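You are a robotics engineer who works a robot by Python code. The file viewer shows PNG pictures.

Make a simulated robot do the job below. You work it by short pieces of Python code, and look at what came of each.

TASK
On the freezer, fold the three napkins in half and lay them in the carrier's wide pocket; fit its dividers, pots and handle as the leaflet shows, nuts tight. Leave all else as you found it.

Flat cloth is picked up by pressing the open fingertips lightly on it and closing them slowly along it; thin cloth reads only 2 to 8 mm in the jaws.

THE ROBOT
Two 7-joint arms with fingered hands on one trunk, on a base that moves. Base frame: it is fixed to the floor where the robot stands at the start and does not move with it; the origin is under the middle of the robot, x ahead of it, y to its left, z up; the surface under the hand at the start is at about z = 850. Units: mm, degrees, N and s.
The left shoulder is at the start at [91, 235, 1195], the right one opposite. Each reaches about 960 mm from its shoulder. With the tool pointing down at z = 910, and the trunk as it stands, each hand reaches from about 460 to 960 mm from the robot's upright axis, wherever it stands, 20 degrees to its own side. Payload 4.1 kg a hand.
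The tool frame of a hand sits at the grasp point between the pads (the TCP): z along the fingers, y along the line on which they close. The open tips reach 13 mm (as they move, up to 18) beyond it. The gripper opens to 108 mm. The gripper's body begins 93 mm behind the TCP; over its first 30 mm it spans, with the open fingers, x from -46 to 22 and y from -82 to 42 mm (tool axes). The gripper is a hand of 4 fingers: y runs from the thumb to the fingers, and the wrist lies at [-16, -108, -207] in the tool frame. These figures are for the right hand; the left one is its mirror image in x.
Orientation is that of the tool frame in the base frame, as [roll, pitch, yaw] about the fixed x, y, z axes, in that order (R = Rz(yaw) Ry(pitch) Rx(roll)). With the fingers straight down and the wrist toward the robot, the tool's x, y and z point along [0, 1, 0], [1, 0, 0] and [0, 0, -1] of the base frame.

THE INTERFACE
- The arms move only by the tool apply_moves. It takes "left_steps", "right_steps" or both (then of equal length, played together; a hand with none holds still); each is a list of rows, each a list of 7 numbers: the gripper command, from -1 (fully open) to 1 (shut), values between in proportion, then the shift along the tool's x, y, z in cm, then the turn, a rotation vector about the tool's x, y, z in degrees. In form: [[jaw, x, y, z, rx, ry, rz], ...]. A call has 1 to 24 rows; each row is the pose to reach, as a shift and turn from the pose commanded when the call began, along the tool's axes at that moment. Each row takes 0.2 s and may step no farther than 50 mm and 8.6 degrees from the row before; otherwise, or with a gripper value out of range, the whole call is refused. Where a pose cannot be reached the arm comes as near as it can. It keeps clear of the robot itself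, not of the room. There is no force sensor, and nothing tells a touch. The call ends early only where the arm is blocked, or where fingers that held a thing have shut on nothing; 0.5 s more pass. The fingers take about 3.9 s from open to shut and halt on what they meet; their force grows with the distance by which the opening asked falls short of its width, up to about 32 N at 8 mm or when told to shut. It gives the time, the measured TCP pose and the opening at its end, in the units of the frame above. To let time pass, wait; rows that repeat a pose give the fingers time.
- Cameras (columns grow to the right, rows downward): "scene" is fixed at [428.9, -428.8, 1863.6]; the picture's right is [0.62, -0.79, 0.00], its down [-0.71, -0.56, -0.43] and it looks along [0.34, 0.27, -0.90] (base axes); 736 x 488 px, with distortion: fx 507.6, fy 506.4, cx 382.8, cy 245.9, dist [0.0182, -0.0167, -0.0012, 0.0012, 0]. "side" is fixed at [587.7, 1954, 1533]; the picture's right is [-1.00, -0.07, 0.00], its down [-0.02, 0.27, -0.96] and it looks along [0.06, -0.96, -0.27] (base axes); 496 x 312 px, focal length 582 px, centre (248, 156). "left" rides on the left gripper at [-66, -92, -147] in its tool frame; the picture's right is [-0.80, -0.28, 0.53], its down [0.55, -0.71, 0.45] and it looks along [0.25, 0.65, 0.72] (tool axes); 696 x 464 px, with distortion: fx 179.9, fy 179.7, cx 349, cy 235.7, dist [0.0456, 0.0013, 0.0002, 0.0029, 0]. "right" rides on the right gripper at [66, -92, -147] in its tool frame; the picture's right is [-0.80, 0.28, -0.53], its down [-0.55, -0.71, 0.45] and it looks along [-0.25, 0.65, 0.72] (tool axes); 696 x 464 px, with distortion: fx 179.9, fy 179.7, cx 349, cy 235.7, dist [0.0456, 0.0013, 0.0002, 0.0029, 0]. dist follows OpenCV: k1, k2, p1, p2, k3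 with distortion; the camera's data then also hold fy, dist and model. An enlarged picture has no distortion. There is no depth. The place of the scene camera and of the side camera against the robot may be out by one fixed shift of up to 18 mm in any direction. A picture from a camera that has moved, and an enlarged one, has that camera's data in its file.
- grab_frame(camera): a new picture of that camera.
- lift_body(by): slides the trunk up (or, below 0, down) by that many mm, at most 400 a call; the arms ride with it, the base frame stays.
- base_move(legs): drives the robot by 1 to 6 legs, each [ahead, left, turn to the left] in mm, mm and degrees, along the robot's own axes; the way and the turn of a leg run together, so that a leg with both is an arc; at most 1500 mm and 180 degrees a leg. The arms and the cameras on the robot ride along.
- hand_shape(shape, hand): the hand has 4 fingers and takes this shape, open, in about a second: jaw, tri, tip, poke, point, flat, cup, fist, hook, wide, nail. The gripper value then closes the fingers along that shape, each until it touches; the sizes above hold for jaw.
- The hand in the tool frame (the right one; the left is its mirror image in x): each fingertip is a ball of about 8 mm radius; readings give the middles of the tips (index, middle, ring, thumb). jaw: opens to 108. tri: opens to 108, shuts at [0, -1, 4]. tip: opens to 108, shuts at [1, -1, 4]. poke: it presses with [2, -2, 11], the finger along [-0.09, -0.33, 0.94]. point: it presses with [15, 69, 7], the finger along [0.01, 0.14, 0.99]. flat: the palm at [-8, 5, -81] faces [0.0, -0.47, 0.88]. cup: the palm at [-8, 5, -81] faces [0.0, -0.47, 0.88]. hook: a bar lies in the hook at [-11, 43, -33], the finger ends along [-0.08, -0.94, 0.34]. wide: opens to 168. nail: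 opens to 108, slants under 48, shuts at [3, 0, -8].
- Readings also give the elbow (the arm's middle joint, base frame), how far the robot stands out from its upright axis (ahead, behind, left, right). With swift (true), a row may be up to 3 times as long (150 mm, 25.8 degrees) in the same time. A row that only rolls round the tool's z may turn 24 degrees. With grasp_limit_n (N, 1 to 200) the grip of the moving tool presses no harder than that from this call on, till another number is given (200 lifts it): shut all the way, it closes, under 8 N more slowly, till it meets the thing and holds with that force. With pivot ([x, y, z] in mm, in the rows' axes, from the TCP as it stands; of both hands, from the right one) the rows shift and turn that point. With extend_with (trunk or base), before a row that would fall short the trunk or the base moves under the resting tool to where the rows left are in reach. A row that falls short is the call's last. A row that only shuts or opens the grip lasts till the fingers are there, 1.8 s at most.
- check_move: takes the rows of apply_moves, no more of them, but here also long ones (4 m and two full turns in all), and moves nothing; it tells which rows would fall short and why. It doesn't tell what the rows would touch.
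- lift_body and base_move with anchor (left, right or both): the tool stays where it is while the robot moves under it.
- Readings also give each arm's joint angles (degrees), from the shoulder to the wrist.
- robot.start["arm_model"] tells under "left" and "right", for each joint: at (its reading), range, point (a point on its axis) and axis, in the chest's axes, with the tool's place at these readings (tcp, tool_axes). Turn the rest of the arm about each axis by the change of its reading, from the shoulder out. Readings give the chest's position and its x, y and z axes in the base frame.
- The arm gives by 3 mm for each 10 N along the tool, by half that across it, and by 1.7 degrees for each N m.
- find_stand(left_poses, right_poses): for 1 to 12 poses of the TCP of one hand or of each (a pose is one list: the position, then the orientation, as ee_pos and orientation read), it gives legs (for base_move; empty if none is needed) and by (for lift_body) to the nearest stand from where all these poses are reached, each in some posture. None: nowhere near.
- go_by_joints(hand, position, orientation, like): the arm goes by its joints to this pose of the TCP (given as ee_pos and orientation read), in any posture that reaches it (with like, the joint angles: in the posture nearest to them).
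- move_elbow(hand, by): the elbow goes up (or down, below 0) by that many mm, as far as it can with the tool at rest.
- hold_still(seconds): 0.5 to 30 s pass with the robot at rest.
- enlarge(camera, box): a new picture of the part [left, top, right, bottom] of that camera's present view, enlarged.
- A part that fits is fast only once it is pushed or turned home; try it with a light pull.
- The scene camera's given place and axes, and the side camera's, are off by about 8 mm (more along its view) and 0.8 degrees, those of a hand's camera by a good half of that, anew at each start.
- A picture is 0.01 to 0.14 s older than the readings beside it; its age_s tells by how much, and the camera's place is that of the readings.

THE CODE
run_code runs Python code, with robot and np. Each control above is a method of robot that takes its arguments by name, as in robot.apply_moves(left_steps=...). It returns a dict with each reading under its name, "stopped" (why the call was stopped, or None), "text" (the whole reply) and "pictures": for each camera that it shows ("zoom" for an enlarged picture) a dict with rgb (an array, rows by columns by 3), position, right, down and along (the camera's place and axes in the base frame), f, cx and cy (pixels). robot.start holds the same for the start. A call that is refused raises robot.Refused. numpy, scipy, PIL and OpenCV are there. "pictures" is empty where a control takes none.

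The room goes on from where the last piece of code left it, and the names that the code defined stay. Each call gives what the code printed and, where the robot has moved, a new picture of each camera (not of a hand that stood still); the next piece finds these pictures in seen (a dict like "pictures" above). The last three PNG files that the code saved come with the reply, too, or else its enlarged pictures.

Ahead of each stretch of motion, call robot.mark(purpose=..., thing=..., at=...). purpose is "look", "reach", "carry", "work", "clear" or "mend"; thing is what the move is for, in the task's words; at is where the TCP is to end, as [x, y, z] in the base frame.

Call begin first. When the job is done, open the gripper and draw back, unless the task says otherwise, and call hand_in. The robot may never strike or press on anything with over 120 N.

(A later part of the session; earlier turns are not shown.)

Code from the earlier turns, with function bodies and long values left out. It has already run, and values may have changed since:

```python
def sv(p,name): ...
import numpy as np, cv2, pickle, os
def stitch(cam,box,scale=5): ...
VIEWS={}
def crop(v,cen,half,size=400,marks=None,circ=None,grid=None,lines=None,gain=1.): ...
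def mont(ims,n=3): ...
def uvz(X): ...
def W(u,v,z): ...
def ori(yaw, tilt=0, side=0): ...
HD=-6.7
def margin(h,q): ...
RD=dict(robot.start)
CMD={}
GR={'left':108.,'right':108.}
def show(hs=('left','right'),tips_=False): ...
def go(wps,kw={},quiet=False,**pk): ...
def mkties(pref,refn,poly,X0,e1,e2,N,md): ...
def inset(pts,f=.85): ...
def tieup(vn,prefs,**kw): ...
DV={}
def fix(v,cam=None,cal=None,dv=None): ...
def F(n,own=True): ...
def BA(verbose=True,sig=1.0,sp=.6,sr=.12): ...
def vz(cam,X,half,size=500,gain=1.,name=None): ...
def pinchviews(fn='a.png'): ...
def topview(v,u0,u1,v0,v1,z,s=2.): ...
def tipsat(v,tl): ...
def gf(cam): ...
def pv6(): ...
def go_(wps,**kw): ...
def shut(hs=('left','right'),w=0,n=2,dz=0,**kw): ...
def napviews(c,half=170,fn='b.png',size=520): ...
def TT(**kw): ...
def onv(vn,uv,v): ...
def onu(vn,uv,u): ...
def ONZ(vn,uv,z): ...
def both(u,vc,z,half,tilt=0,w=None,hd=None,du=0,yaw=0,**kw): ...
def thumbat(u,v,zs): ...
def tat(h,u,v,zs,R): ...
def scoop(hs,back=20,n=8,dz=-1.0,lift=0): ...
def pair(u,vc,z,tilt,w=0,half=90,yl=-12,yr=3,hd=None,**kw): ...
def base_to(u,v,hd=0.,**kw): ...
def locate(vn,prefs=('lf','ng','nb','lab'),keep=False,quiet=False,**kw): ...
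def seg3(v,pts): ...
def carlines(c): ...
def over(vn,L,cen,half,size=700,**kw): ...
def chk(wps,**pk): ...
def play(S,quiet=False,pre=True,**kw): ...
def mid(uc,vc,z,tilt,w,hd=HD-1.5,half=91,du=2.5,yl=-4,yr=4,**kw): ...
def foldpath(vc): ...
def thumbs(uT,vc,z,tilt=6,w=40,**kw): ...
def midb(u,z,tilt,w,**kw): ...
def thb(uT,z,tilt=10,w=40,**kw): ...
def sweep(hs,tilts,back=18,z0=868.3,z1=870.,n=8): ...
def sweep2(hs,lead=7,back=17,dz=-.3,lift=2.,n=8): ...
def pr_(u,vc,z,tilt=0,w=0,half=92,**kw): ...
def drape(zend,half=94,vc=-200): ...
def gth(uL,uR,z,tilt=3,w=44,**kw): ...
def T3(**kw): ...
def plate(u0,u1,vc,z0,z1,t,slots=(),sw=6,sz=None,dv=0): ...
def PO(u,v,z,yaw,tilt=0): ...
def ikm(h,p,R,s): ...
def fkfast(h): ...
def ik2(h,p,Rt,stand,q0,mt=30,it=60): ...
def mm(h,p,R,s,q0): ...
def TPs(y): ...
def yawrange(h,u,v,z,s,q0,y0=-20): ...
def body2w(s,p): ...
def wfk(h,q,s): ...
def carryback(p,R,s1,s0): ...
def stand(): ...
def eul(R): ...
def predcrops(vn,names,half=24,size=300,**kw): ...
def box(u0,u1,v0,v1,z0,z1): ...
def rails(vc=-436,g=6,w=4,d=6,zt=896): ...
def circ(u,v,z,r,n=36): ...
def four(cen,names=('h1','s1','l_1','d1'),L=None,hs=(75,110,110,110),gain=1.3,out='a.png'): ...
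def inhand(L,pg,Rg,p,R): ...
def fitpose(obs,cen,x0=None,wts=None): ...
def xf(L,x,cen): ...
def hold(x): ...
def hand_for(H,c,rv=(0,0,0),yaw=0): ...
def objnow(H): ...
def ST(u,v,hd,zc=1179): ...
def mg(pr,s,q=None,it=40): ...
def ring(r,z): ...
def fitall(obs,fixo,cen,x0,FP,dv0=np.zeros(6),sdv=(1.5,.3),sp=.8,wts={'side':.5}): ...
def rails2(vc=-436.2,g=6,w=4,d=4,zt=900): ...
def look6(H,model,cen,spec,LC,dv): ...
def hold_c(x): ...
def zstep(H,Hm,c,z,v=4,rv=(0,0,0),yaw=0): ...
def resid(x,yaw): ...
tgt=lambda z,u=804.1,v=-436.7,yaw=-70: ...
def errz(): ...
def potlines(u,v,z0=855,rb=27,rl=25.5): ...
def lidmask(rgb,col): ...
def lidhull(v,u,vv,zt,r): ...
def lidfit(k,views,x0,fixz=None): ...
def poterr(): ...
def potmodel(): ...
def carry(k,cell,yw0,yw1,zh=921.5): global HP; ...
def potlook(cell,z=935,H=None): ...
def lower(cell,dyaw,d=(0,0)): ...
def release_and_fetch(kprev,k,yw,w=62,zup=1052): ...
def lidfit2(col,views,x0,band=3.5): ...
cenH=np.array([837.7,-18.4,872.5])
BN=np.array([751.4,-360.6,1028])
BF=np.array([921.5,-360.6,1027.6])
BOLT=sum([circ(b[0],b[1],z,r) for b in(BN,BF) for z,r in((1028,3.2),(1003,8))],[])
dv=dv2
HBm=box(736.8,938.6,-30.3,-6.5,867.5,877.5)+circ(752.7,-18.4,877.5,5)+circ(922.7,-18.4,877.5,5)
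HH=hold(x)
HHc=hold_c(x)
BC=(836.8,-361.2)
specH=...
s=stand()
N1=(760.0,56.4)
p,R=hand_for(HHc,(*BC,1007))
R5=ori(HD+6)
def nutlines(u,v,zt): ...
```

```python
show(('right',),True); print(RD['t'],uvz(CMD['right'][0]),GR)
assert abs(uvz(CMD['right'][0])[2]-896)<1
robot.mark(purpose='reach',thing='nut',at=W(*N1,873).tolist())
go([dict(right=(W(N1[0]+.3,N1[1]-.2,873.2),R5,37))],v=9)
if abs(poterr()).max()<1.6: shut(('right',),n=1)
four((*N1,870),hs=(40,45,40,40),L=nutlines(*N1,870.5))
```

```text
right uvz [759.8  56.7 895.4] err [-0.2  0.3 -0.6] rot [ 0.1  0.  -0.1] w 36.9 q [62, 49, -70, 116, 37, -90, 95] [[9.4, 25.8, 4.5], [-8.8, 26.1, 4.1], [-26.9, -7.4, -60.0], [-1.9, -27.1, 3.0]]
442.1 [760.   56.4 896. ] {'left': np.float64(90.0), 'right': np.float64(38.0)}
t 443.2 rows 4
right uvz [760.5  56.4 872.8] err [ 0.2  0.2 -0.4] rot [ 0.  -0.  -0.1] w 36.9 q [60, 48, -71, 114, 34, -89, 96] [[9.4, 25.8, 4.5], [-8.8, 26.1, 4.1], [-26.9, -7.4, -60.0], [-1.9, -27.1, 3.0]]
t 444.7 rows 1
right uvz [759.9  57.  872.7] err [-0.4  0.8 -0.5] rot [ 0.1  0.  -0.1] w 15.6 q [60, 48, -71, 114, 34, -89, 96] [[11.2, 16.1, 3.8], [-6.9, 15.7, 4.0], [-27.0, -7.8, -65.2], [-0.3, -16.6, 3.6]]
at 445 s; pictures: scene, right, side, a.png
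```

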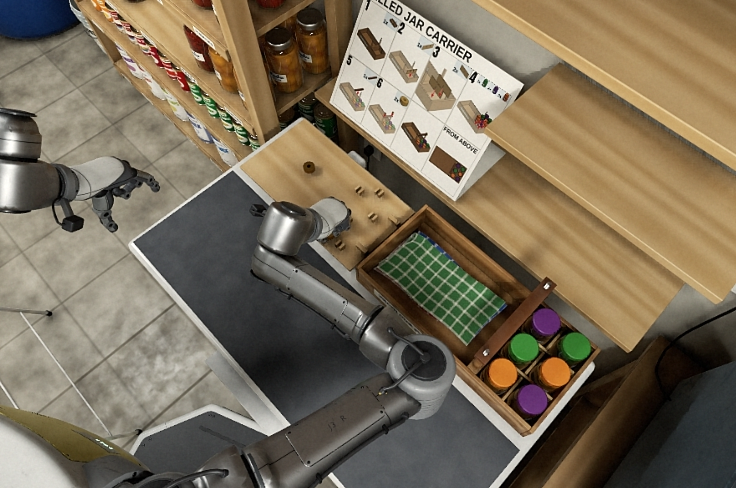

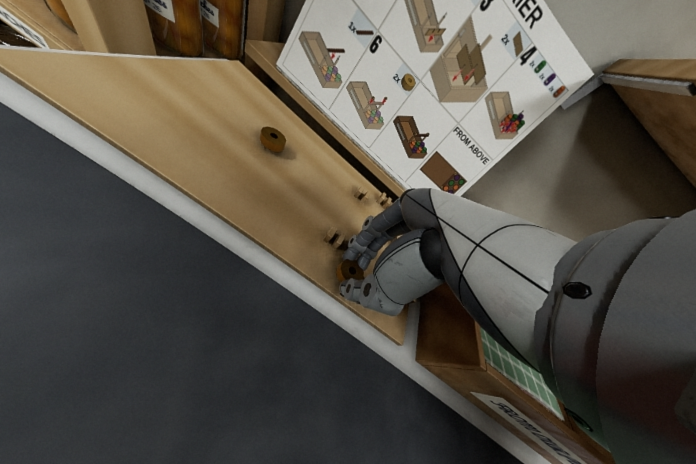

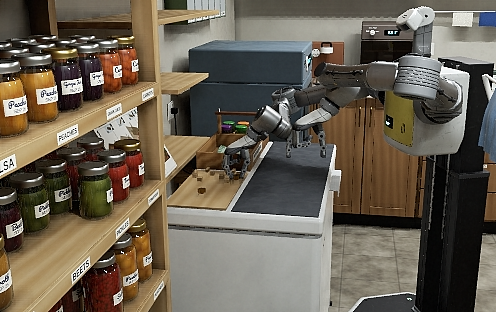

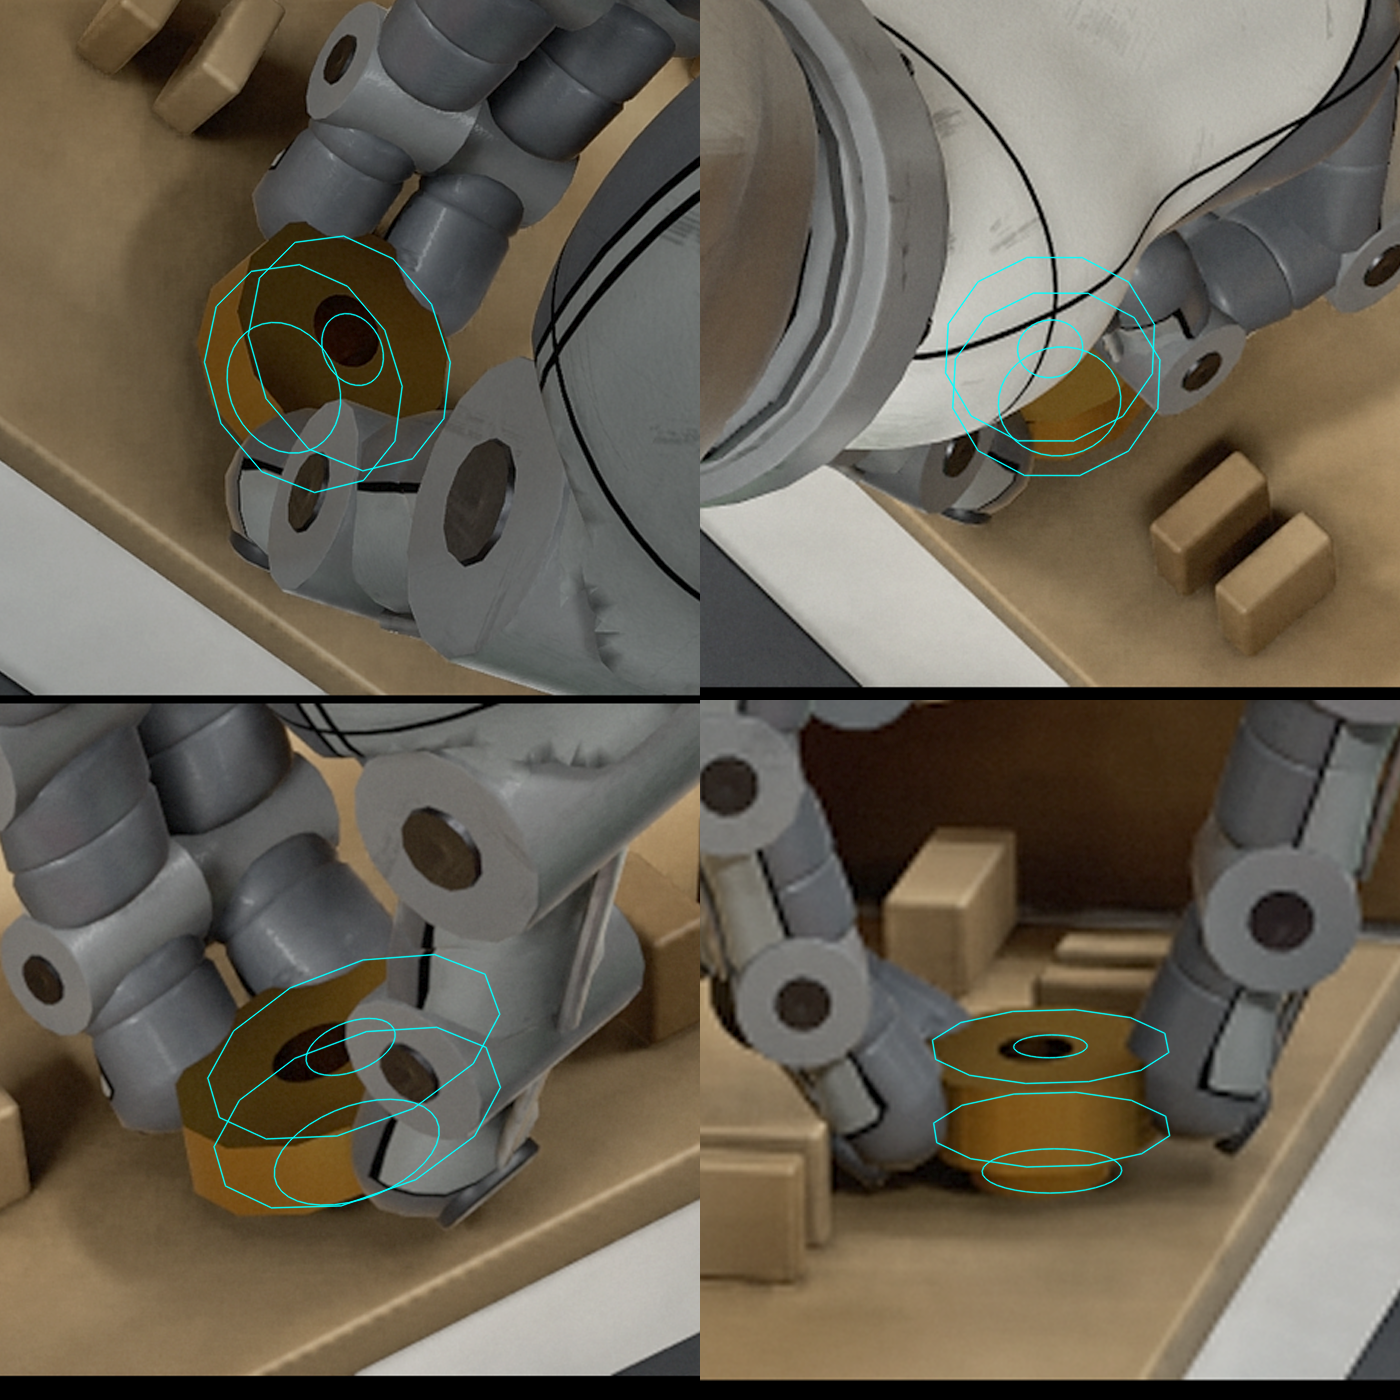

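```python
xn,e=TT(h1=(346,330),l_1=(318,353),d1=(336,349)); print(xn,e)
HN=hold(np.r_[xn[0],xn[1],855.5,0,0,0]); print(HN[0])
BN=np.array([751.6,-360.5,1028.6]); BF=np.array([921.8,-360.6,1028.4])
robot.mark(purpose='carry',thing='nut',at=W(BN[0],BN[1],1046).tolist())
p,R=CMD['right']; DY=100-6
go([dict(right=(p+[0,0,16],R,0),v=8,b=0),dict(right=(p+[0,0,90],R,0),v=30,b=30),dict(right=(*hand_for(HN,(752,-170,1050),yaw=DY*.6),0),b=80),dict(right=(*hand_for(HN,(BN[0],BN[1],1056),yaw=DY),0),b=12),dict(right=(*hand_for(HN,(BN[0],BN[1],1035),yaw=DY),0),v=9)])
def nutlook(b,z=1040,H=None,half=26,cams=('right','scene','side'),L=None):
    if L is None:
        xo=objnow(H or HN); print('expected',xo.round(1)); L=xf(nutlines(0,0,15),xo,np.zeros(3))
    L=L+circ(b[0],b[1],b[2],3.1)+circ(b[0],b[1],1012.5,4); ims=[]
    for cam in cams:
        n='y%d'%len(ims); vz(cam,W(b[0],b[1],z),half,size=600,name=n,gain=1.6); DV[n]=dv if cam=='right' else None; v=F(n)
        ims.append(crop(v,(300,300),300,600,lines=[seg3(v,l) for l in L]))
    sv(mont(ims+[crop(F('y%d'%i),(300,300),300,600,grid=50) for i in range(len(cams))],len(cams)),'a.png')
nutlook(BN)
```

```text
[761.2  58.7 870.8] [0.5, 0.5, 0.1]
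[ 1.6  1.4 17.2]
t 450.4 rows 22
right uvz [ 752.5 -360.9 1051.6] err [-0.9  0.8 -0.6] rot [-0.1 -0.   0. ] w 14.8 q [48, 102, -43, 93, 139, -81, -72] [[10.6, 17.1, 5.1], [-10.8, 14.6, 4.2], [-27.3, -3.2, -71.4], [-0.5, -16.4, 2.7]]
expected [ 750.7 -359.8 1034.4   -0.1    0.1   94. ]
at 450 s; pictures: scene, right, side, a.png
```

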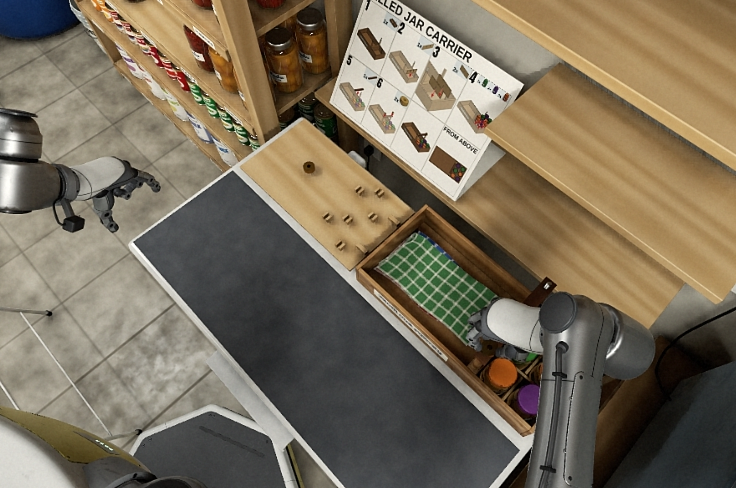

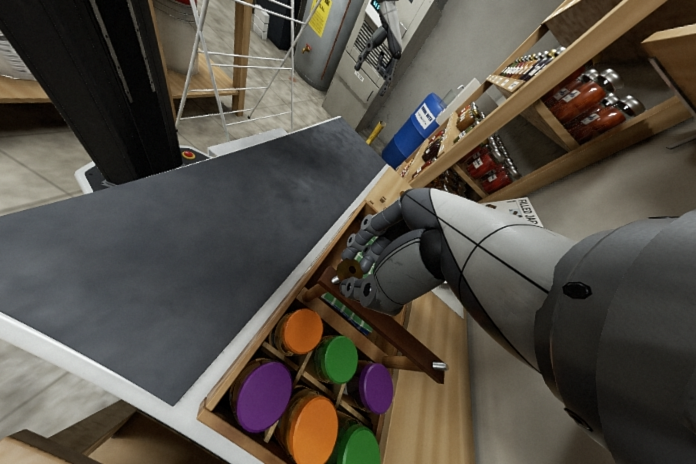

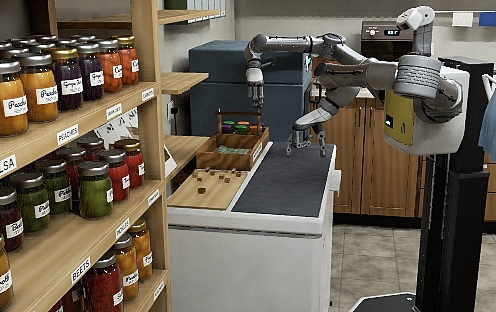

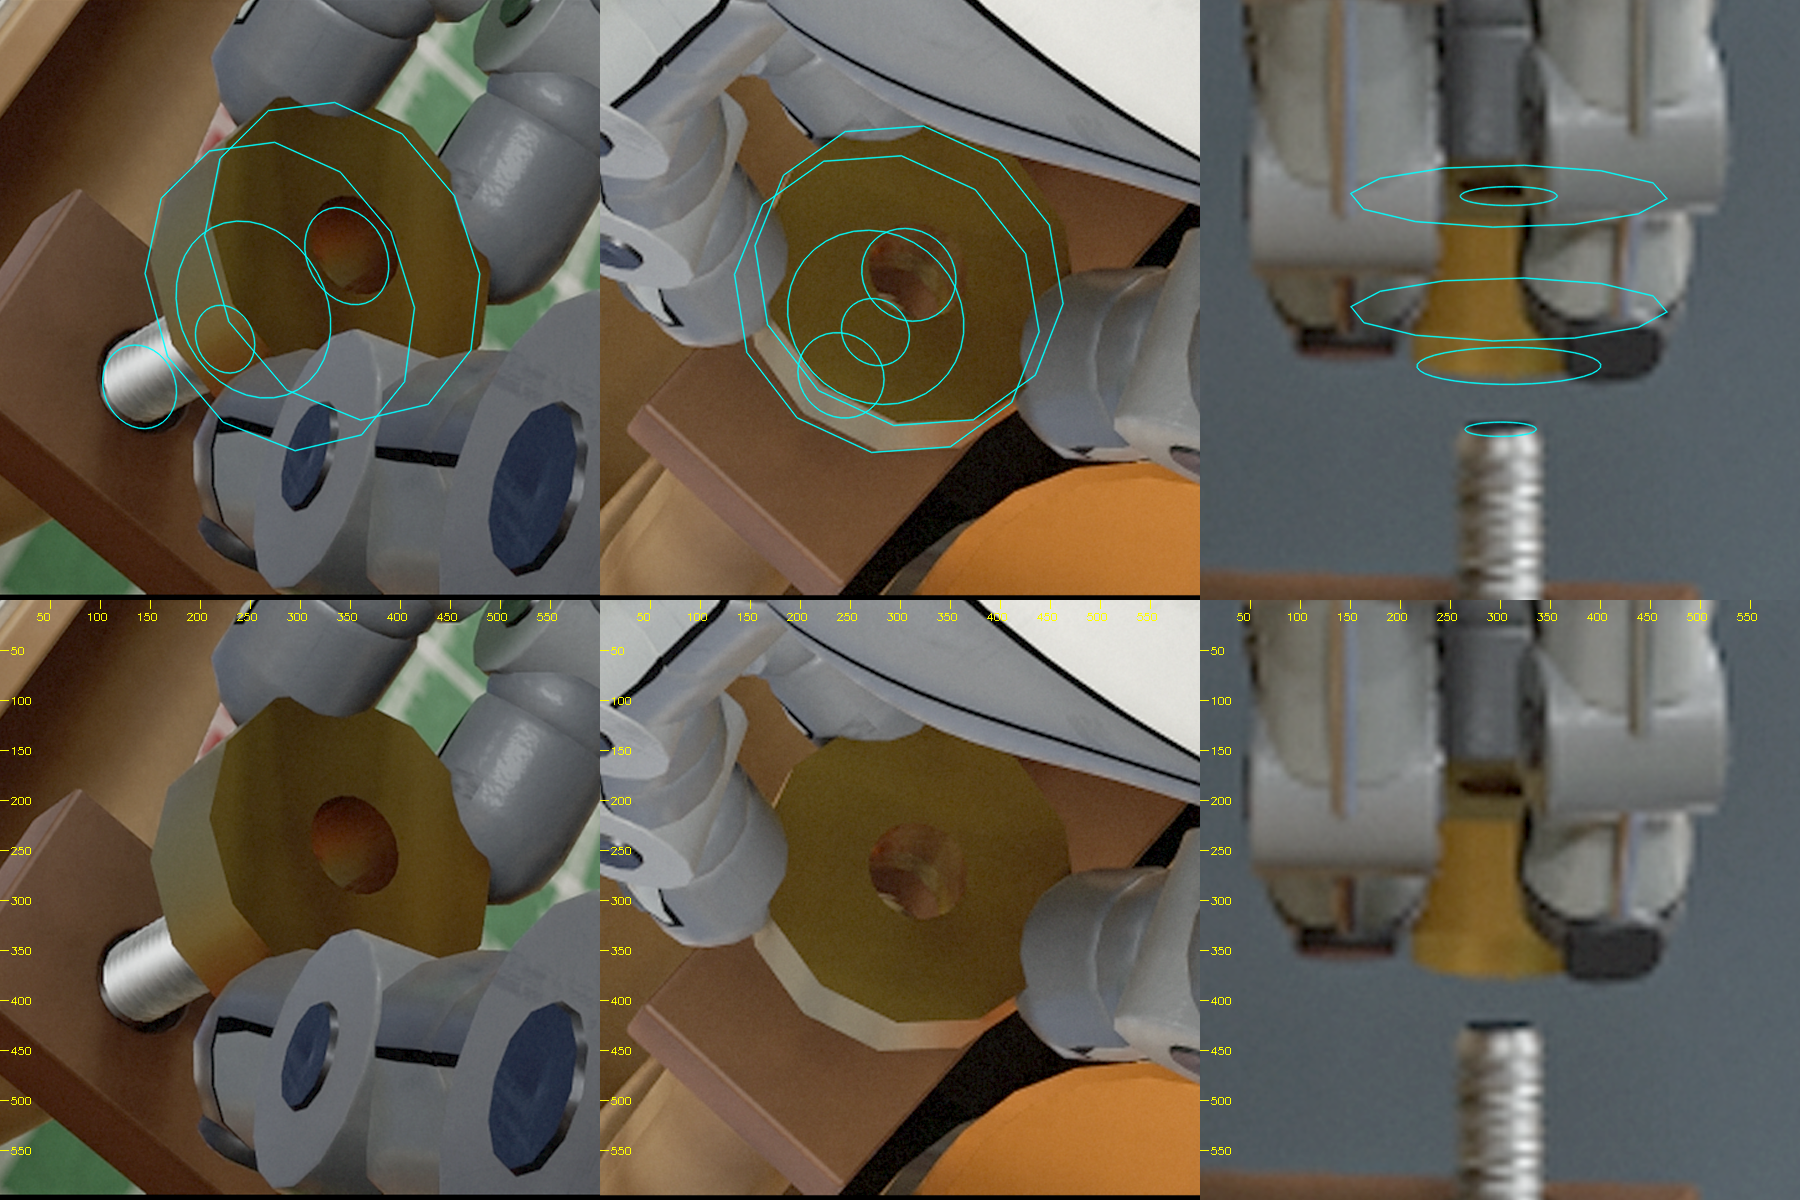

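```python
xn,e=TT(y0=(355,245),y1=(317,271),y2=(294,186)); print(xn,e,'collar',onv('y2',(303,366),-360.5))
x=np.r_[xn[0]-.3,xn[1],xn[2]-15,0,0,DY]; HN=hold(x); HNc=hold_c(x)
robot.mark(purpose='work',thing='nut',at=W(BN[0],BN[1],1030).tolist())
def nstep(z,b=BN,yaw=None,v=3):
    go([dict(right=(*hand_for(HNc,(b[0],b[1],z),yaw=DY if yaw is None else yaw),0))],v=v,quiet=True); e=poterr()
    print('cmd %.1f'%z,'nut',objnow(HN)[:3].round(1),'err',e,RD['right_fingertips'])
go([dict(right=(*hand_for(HNc,(BN[0],BN[1],1031),yaw=DY),0),b=0),dict(right=(*hand_for(HNc,(BN[0],BN[1],1024.5),yaw=DY),0))],v=2.5)
print(objnow(HN).round(1))
nutlook(BN,1033)
```

```text
[ 751.2 -359.6 1050.3] [0.8, 0.6, 0.7] collar [ 751.3 -360.5 1034.2]
STOPPED stopped in row 6 (right hand): the held thing left the tool; the commanded pose is now the measured one [] rows 0 6 of 6 t 452.1
right uvz [ 753.1 -362.2 1040.8] err [-1.   0.4 -0.6] rot [-0.   0.1 -0. ] w 0.0 q [46, 102, -43, 93, 139, -80, -73] [[9.4, 9.1, 4.8], [-9.6, 6.1, 4.7], [-26.4, -6.5, -59.9], [1.2, -7.5, 4.6]]
Traceback (most recent call last):
  File "code167", line 7, in <module>
    go([dict(right=(*hand_for(HNc,(BN[0],BN[1],1031),yaw=DY),0),b=0),dict(right=(*hand_for(HNc,(BN[0],BN[1],1024.5),yaw=DY),0))],v=2.5)
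    ~~^^^^^^^^^^^^^^^^^^^^^^^^^^^^^^^^^^^^^^^^^^^^^^^^^^^^^^^^^^^^^^^^^^^^^^^^^^^^^^^^^^^^^^^^^^^^^^^^^^^^^^^^^^^^^^^^^^^^^^^^^^^^^^^^^
  File "code12", line 58, in go
    def go(wps,kw={},quiet=False,**pk): return play(plan(wps,**pk),quiet=quiet,**kw)
                                               ~~~~^^^^^^^^^^^^^^^^^^^^^^^^^^^^^^^^^
  File "code51", line 16, in play
    sync(*hs); raise RuntimeError('stopped')
               ^^^^^^^^^^^^^^^^^^^^^^^^^^^^^
RuntimeError: stopped
at 452 s; pictures: scene, right, side
```

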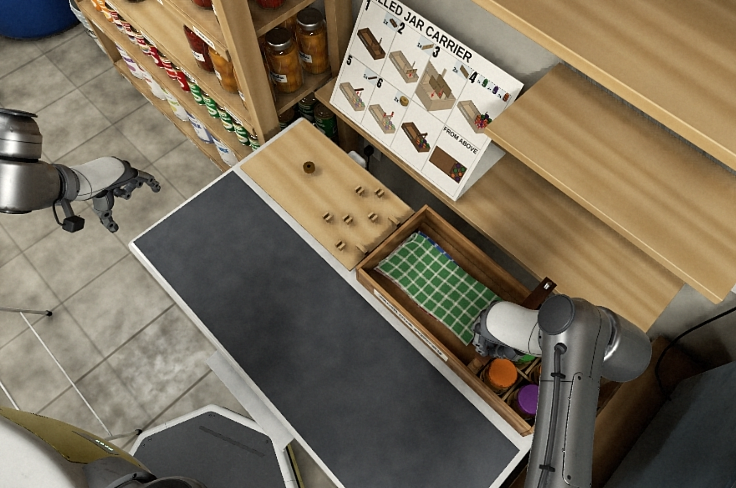

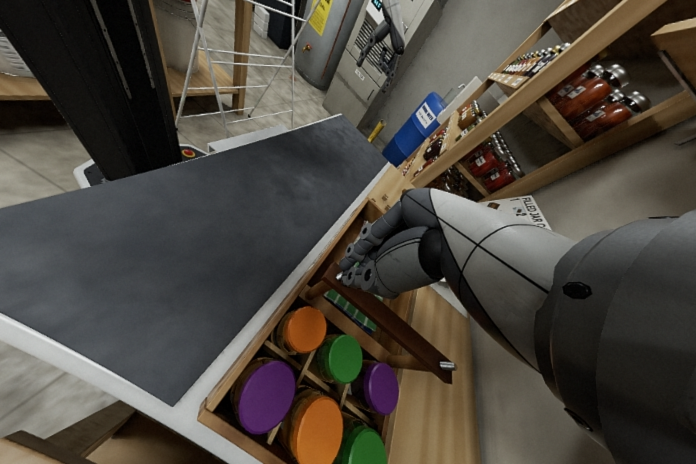

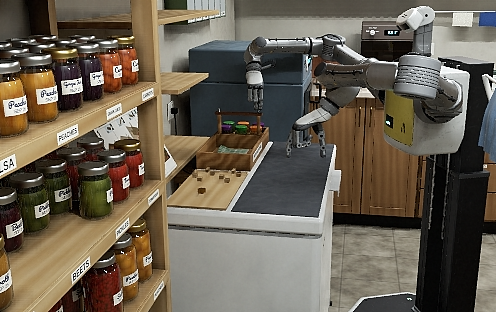

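```python
def stitchimg(cam,box,scale=3): return stitch(cam,box,scale)['rgb']
a=stitch('scene',[100,100,680,488],3); sv(a,'a.png'); a['cam']='scene'; VIEWS['srch']=a
b=stitch('right',[0,0,696,464],2.5); sv(b,'b.png')
c=stitch('side',[150,60,496,312],4); sv(c,'c.png')
```

```text
at 455 s; pictures: a.png, b.png, c.png
```

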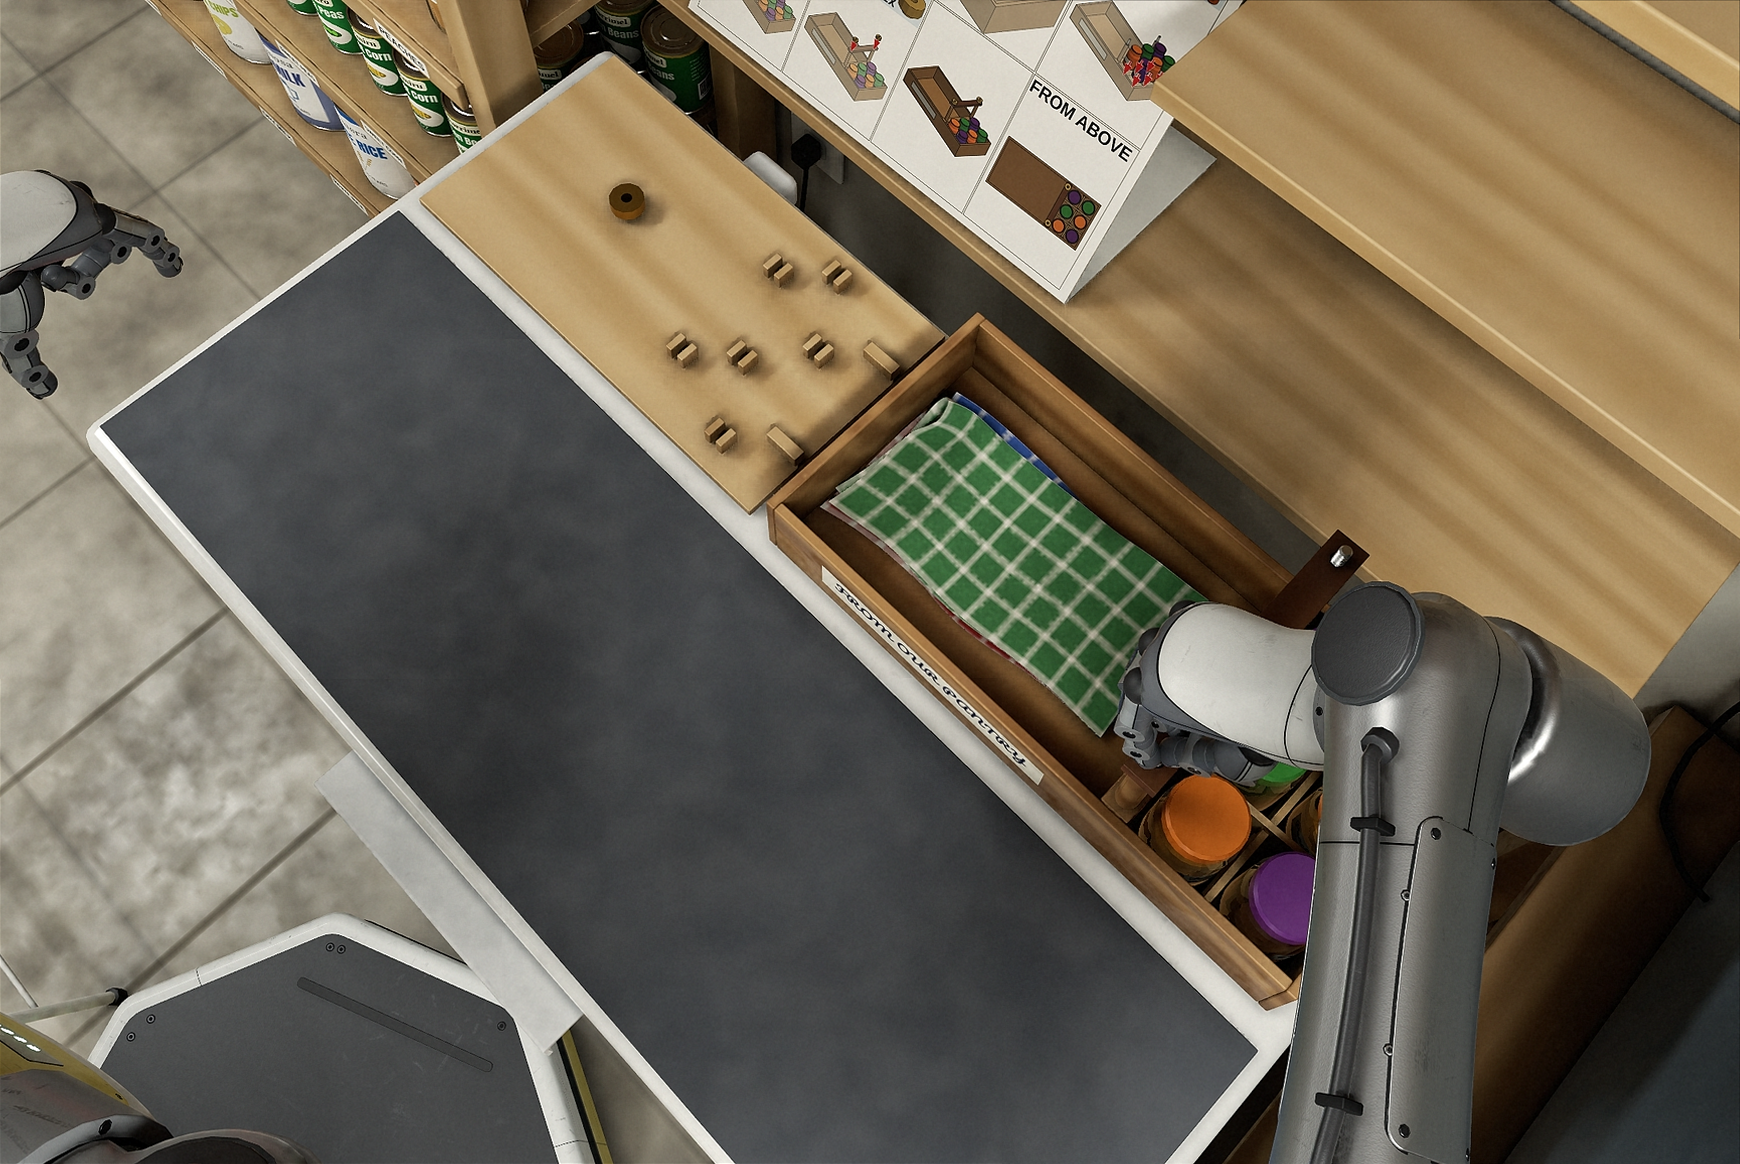

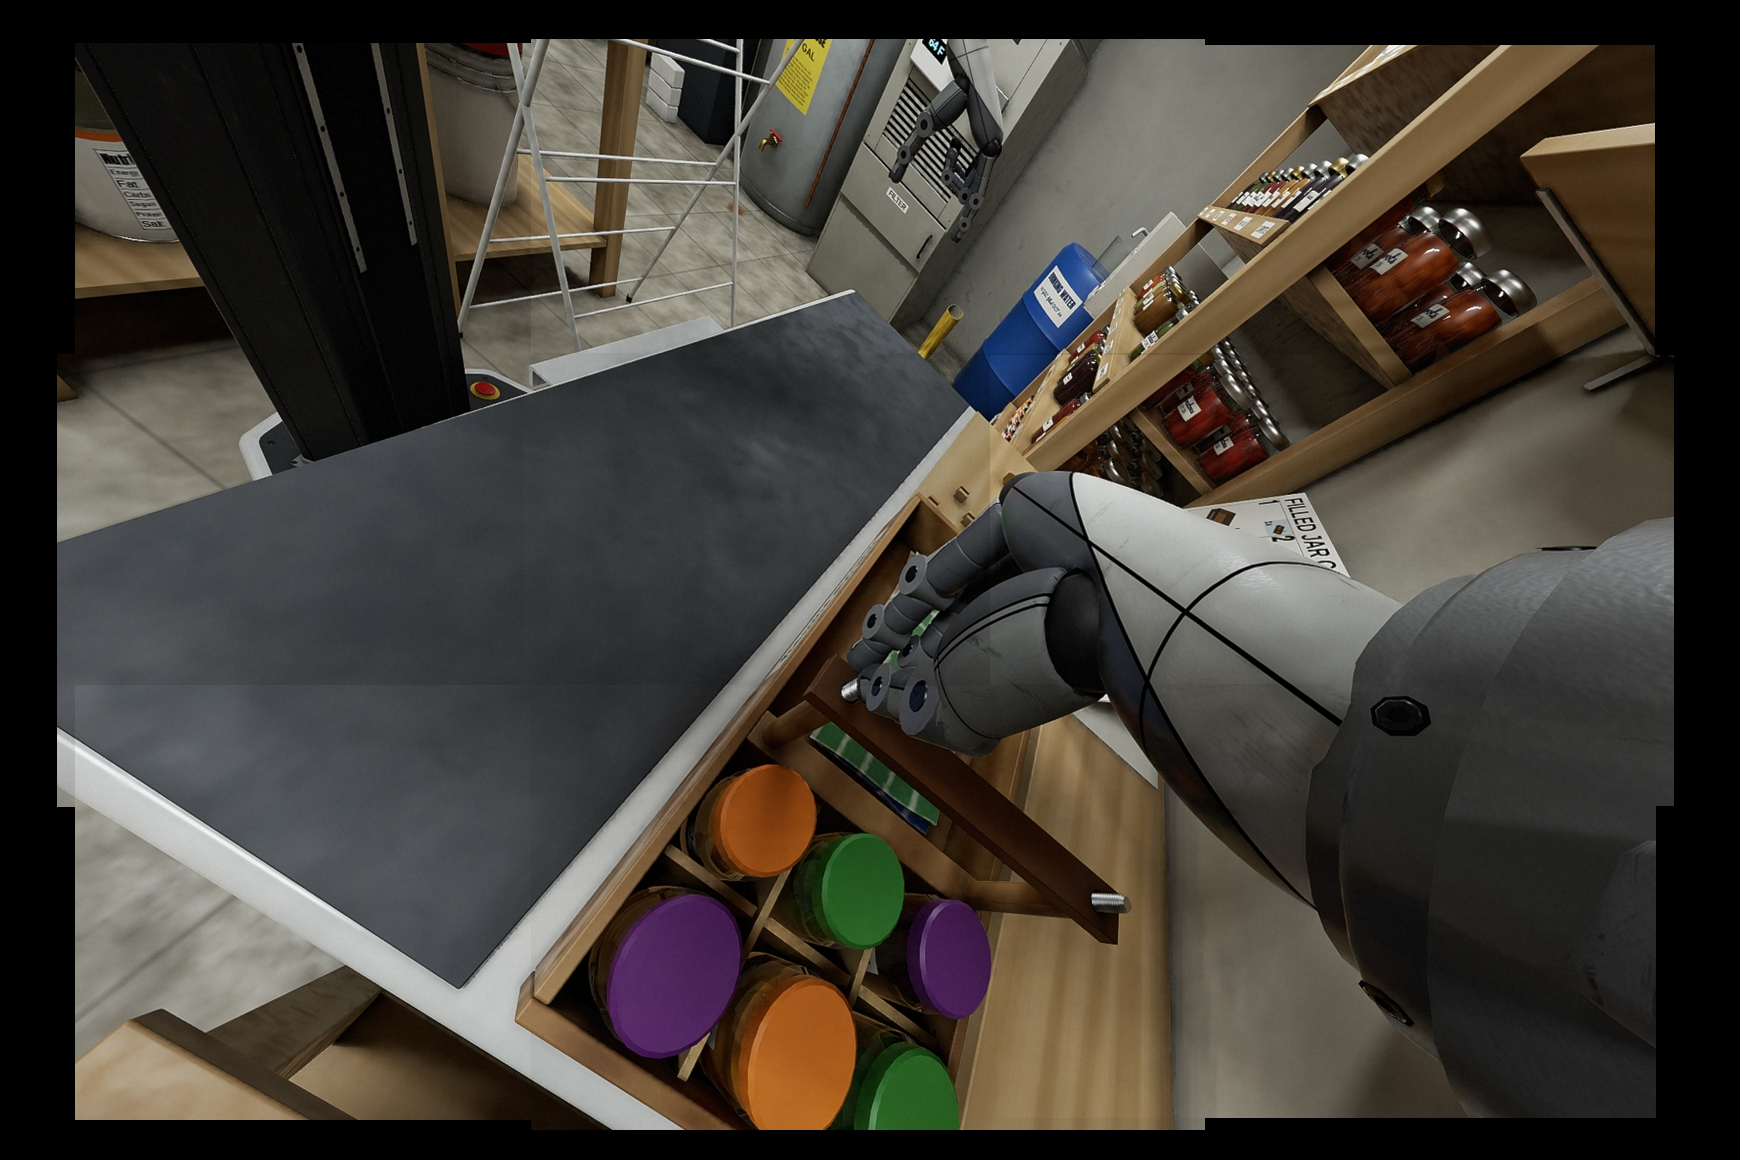

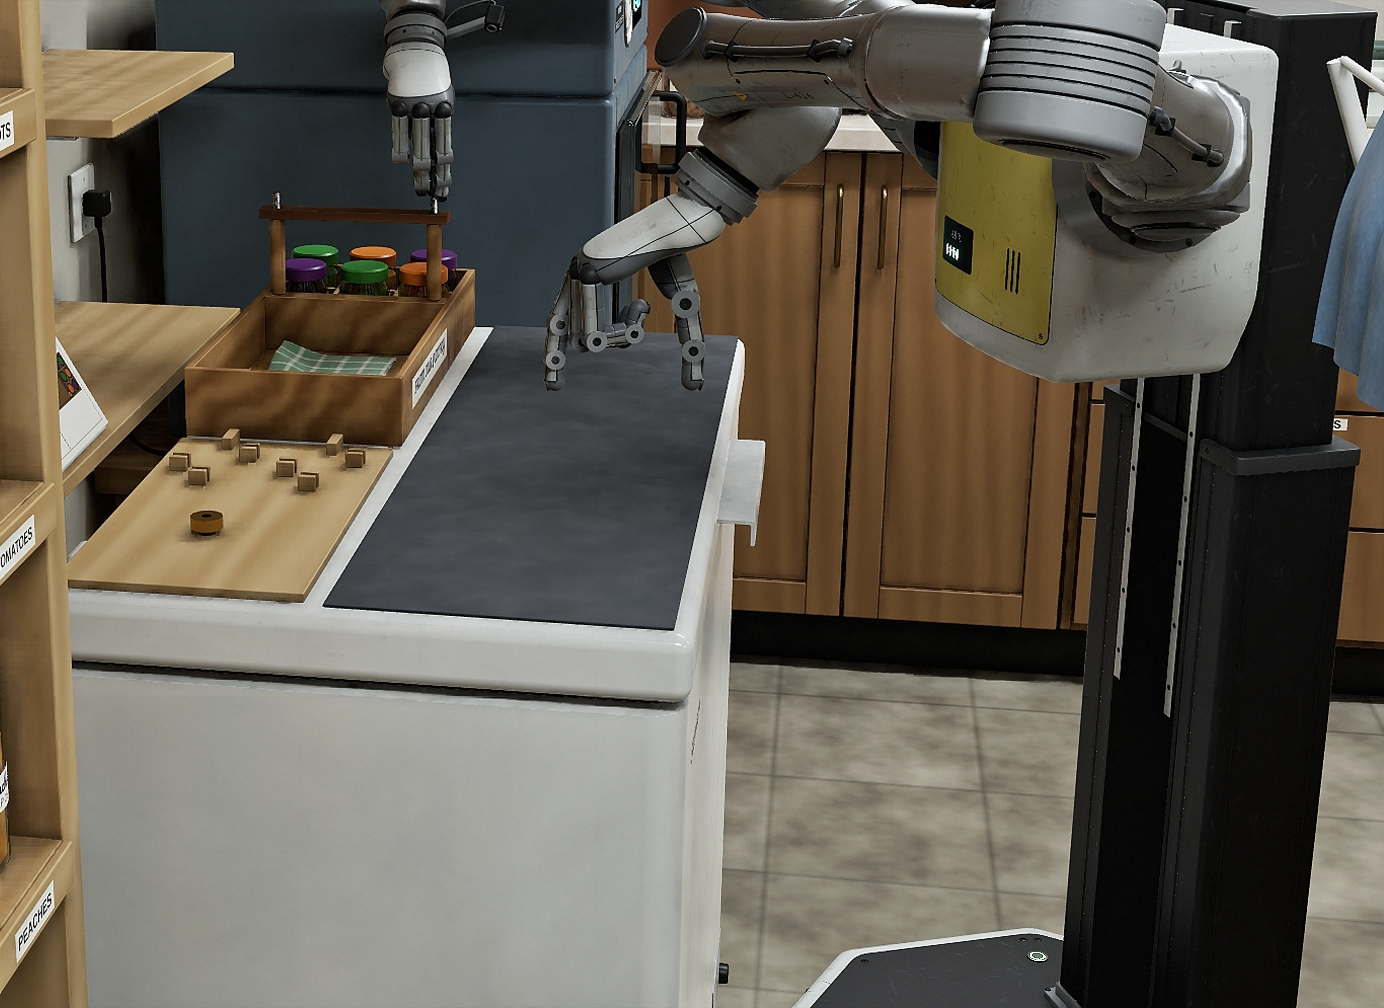

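```python
ims=[]
for cam,q,h,g in(('side',(755,-360,1075),70,1.6),('scene',(755,-365,1050),70,1.6),('right',(753,-360,1060),60,1.8),('left',(760,-360,1000),160,1.6),('right',(838,-430,920),110,2.),('side',(838,-330,920),120,1.8)):
    try: ims.append(vz(cam,W(*q),h,size=600,gain=g)['rgb'])
    except Exception as e: print(cam,e); ims.append(np.zeros((600,600,3),np.uint8))
sv(mont(ims,3),'a.png')
b=stitch('left',[0,0,696,464],2.5); sv(b,'b.png')
```

```text
left 3809 is not a number from 0 to 696
at 455 s; pictures: a.png, b.png
```

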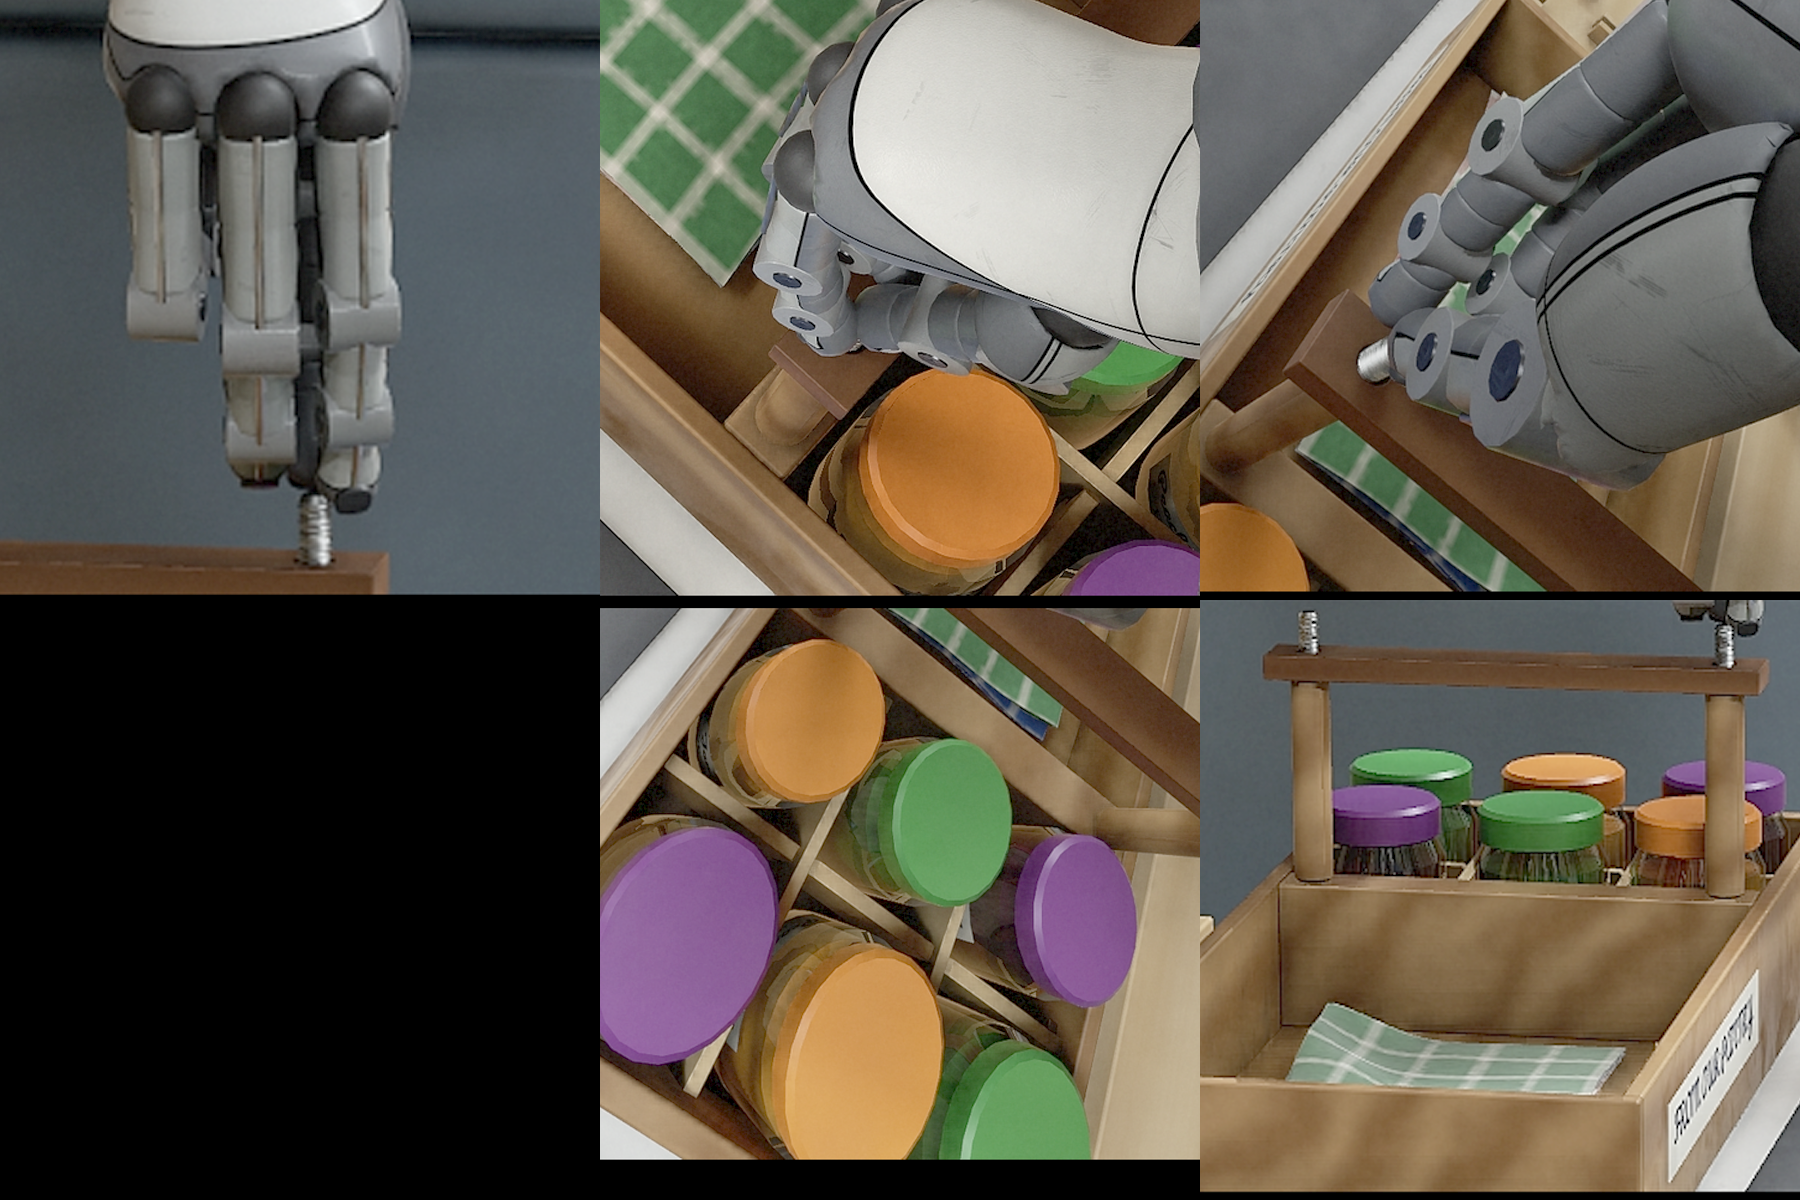

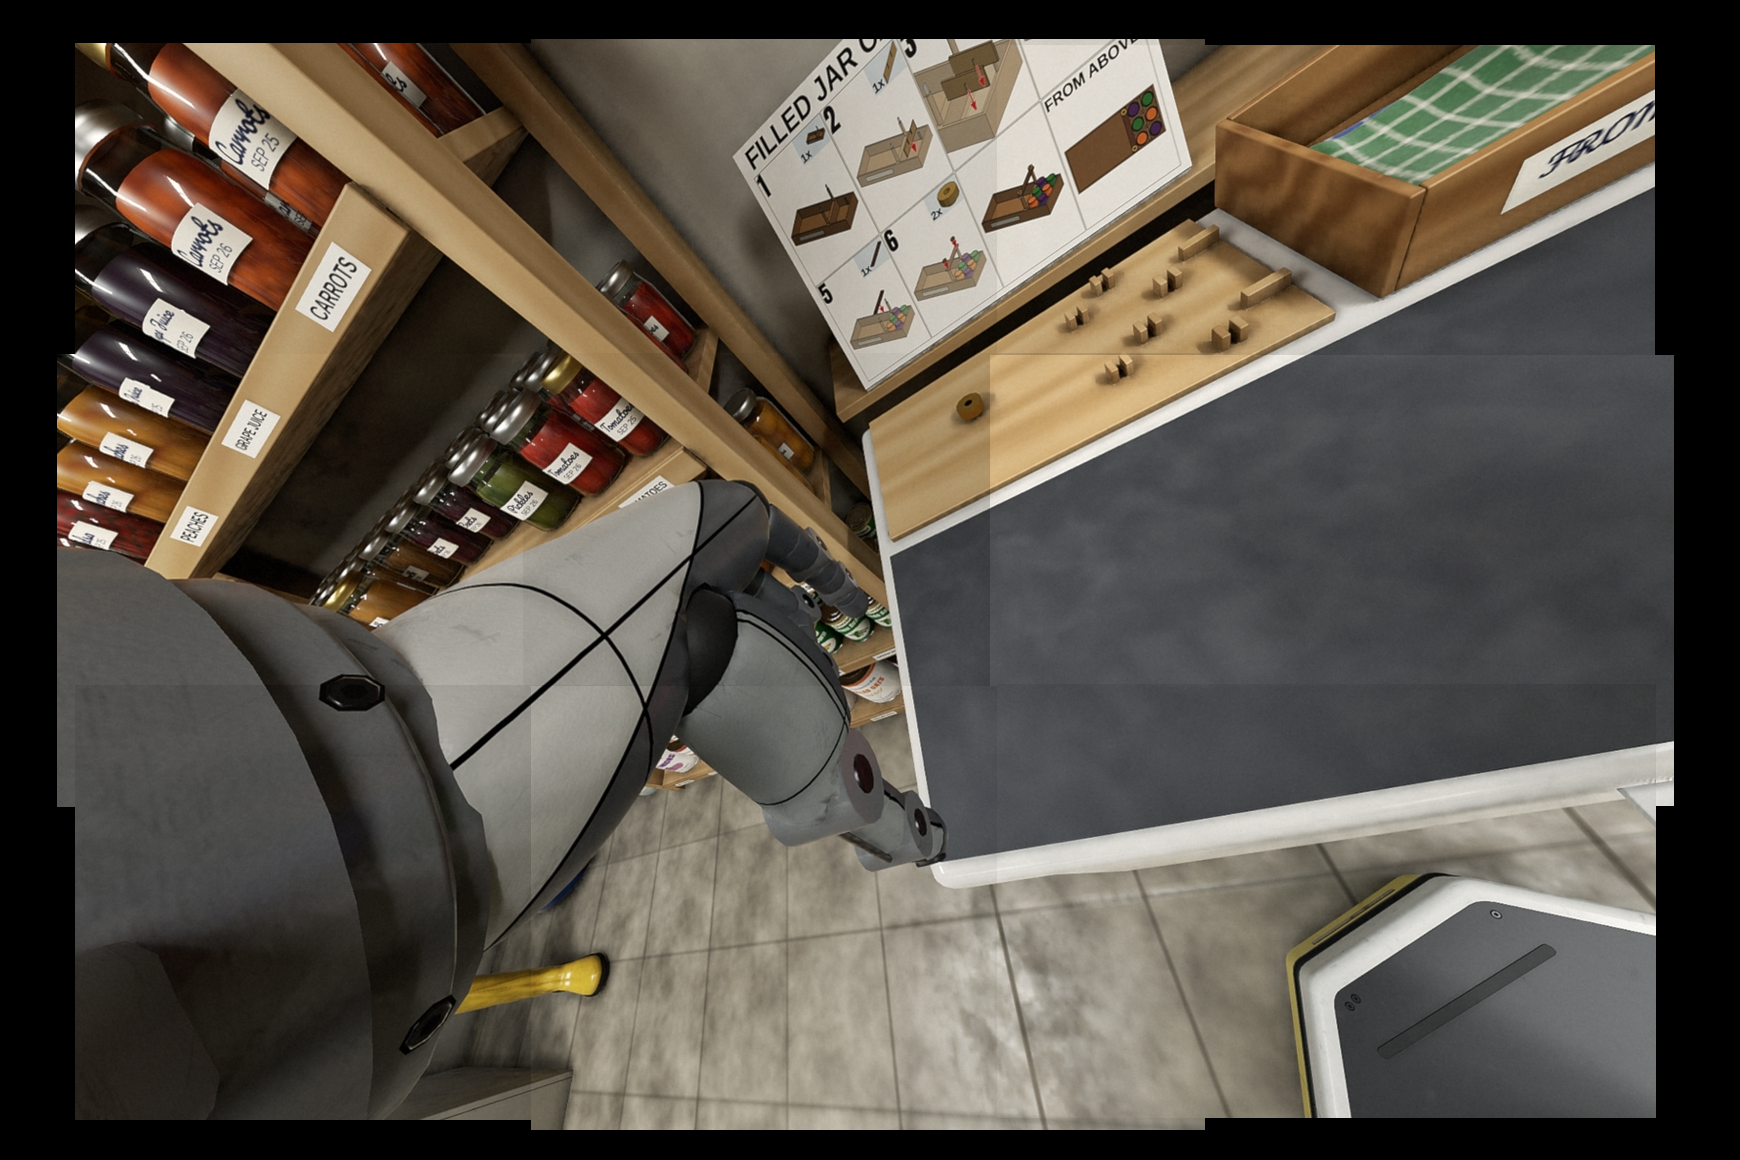

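```python
import inspect
print([k for k in VIEWS.keys()])
r=robot.grab_frame(camera='scene')
from PIL import Image
im=Image.fromarray(r['pictures']['scene']['rgb']); im.resize((im.width*2,im.height*2),Image.LANCZOS).save('a.png')
r=robot.grab_frame(camera='side')
im=Image.fromarray(r['pictures']['side']['rgb']); im.resize((im.width*3,im.height*3),Image.LANCZOS).save('b.png')
r=robot.grab_frame(camera='right')
im=Image.fromarray(r['pictures']['right']['rgb']); im.resize((im.width*2,im.height*2),Image.LANCZOS).save('c.png')
```

```text
['sc0', 'sd0', 'r0', 'l0', 'r1', 'l1', 'sd1', 'ta', 'tb', 'tc', 'r2', 'l2', 'r3', 'l3', 'l4', 'r4', 'r5', 'l5', 'r6', 'h1', 's1', 'l_1', 'd1', 'zright0', 'zright1', 'zright2', 'zright3', 'zscene0', 'zscene1', 'zscene2', 'zscene3', 'zleft0', 'zleft1', 'zleft2', 'zleft3', 'zside0', 'zside1', 'zside2', 'zside3', 'bs', 'bl', 'bd', 'h2', 's2', 'd2', 'y0', 'y1', 'y2', 'y3', 'y4', 'y5', 'c_right_nr', 'c_right_fr', 'c_right_nm', 'c_right_bN', 'c_right_fl', 'c_right_nl', 'c_scene_nr', 'c_scene_fr', 'c_scene_nm', 'c_scene_bN', 'c_scene_fl', 'c_scene_nl', 'p1', 'p2', 'p3', 'p4', 'p5', 'pk', 'Po1', 'Po2', 'Pg1', 'Pg2', 'Pp1', 'Pp2', 'Pd', 'H0', 'H1', 'H2', 'H3', 'H4', 'H5', 'N1scene', 'N1side', 'N1left', 'N2scene', 'N2side', 'N2left', 'a1', 'a2', 'tr', 'srch']
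at 455 s; pictures: a.png, b.png, c.png
```

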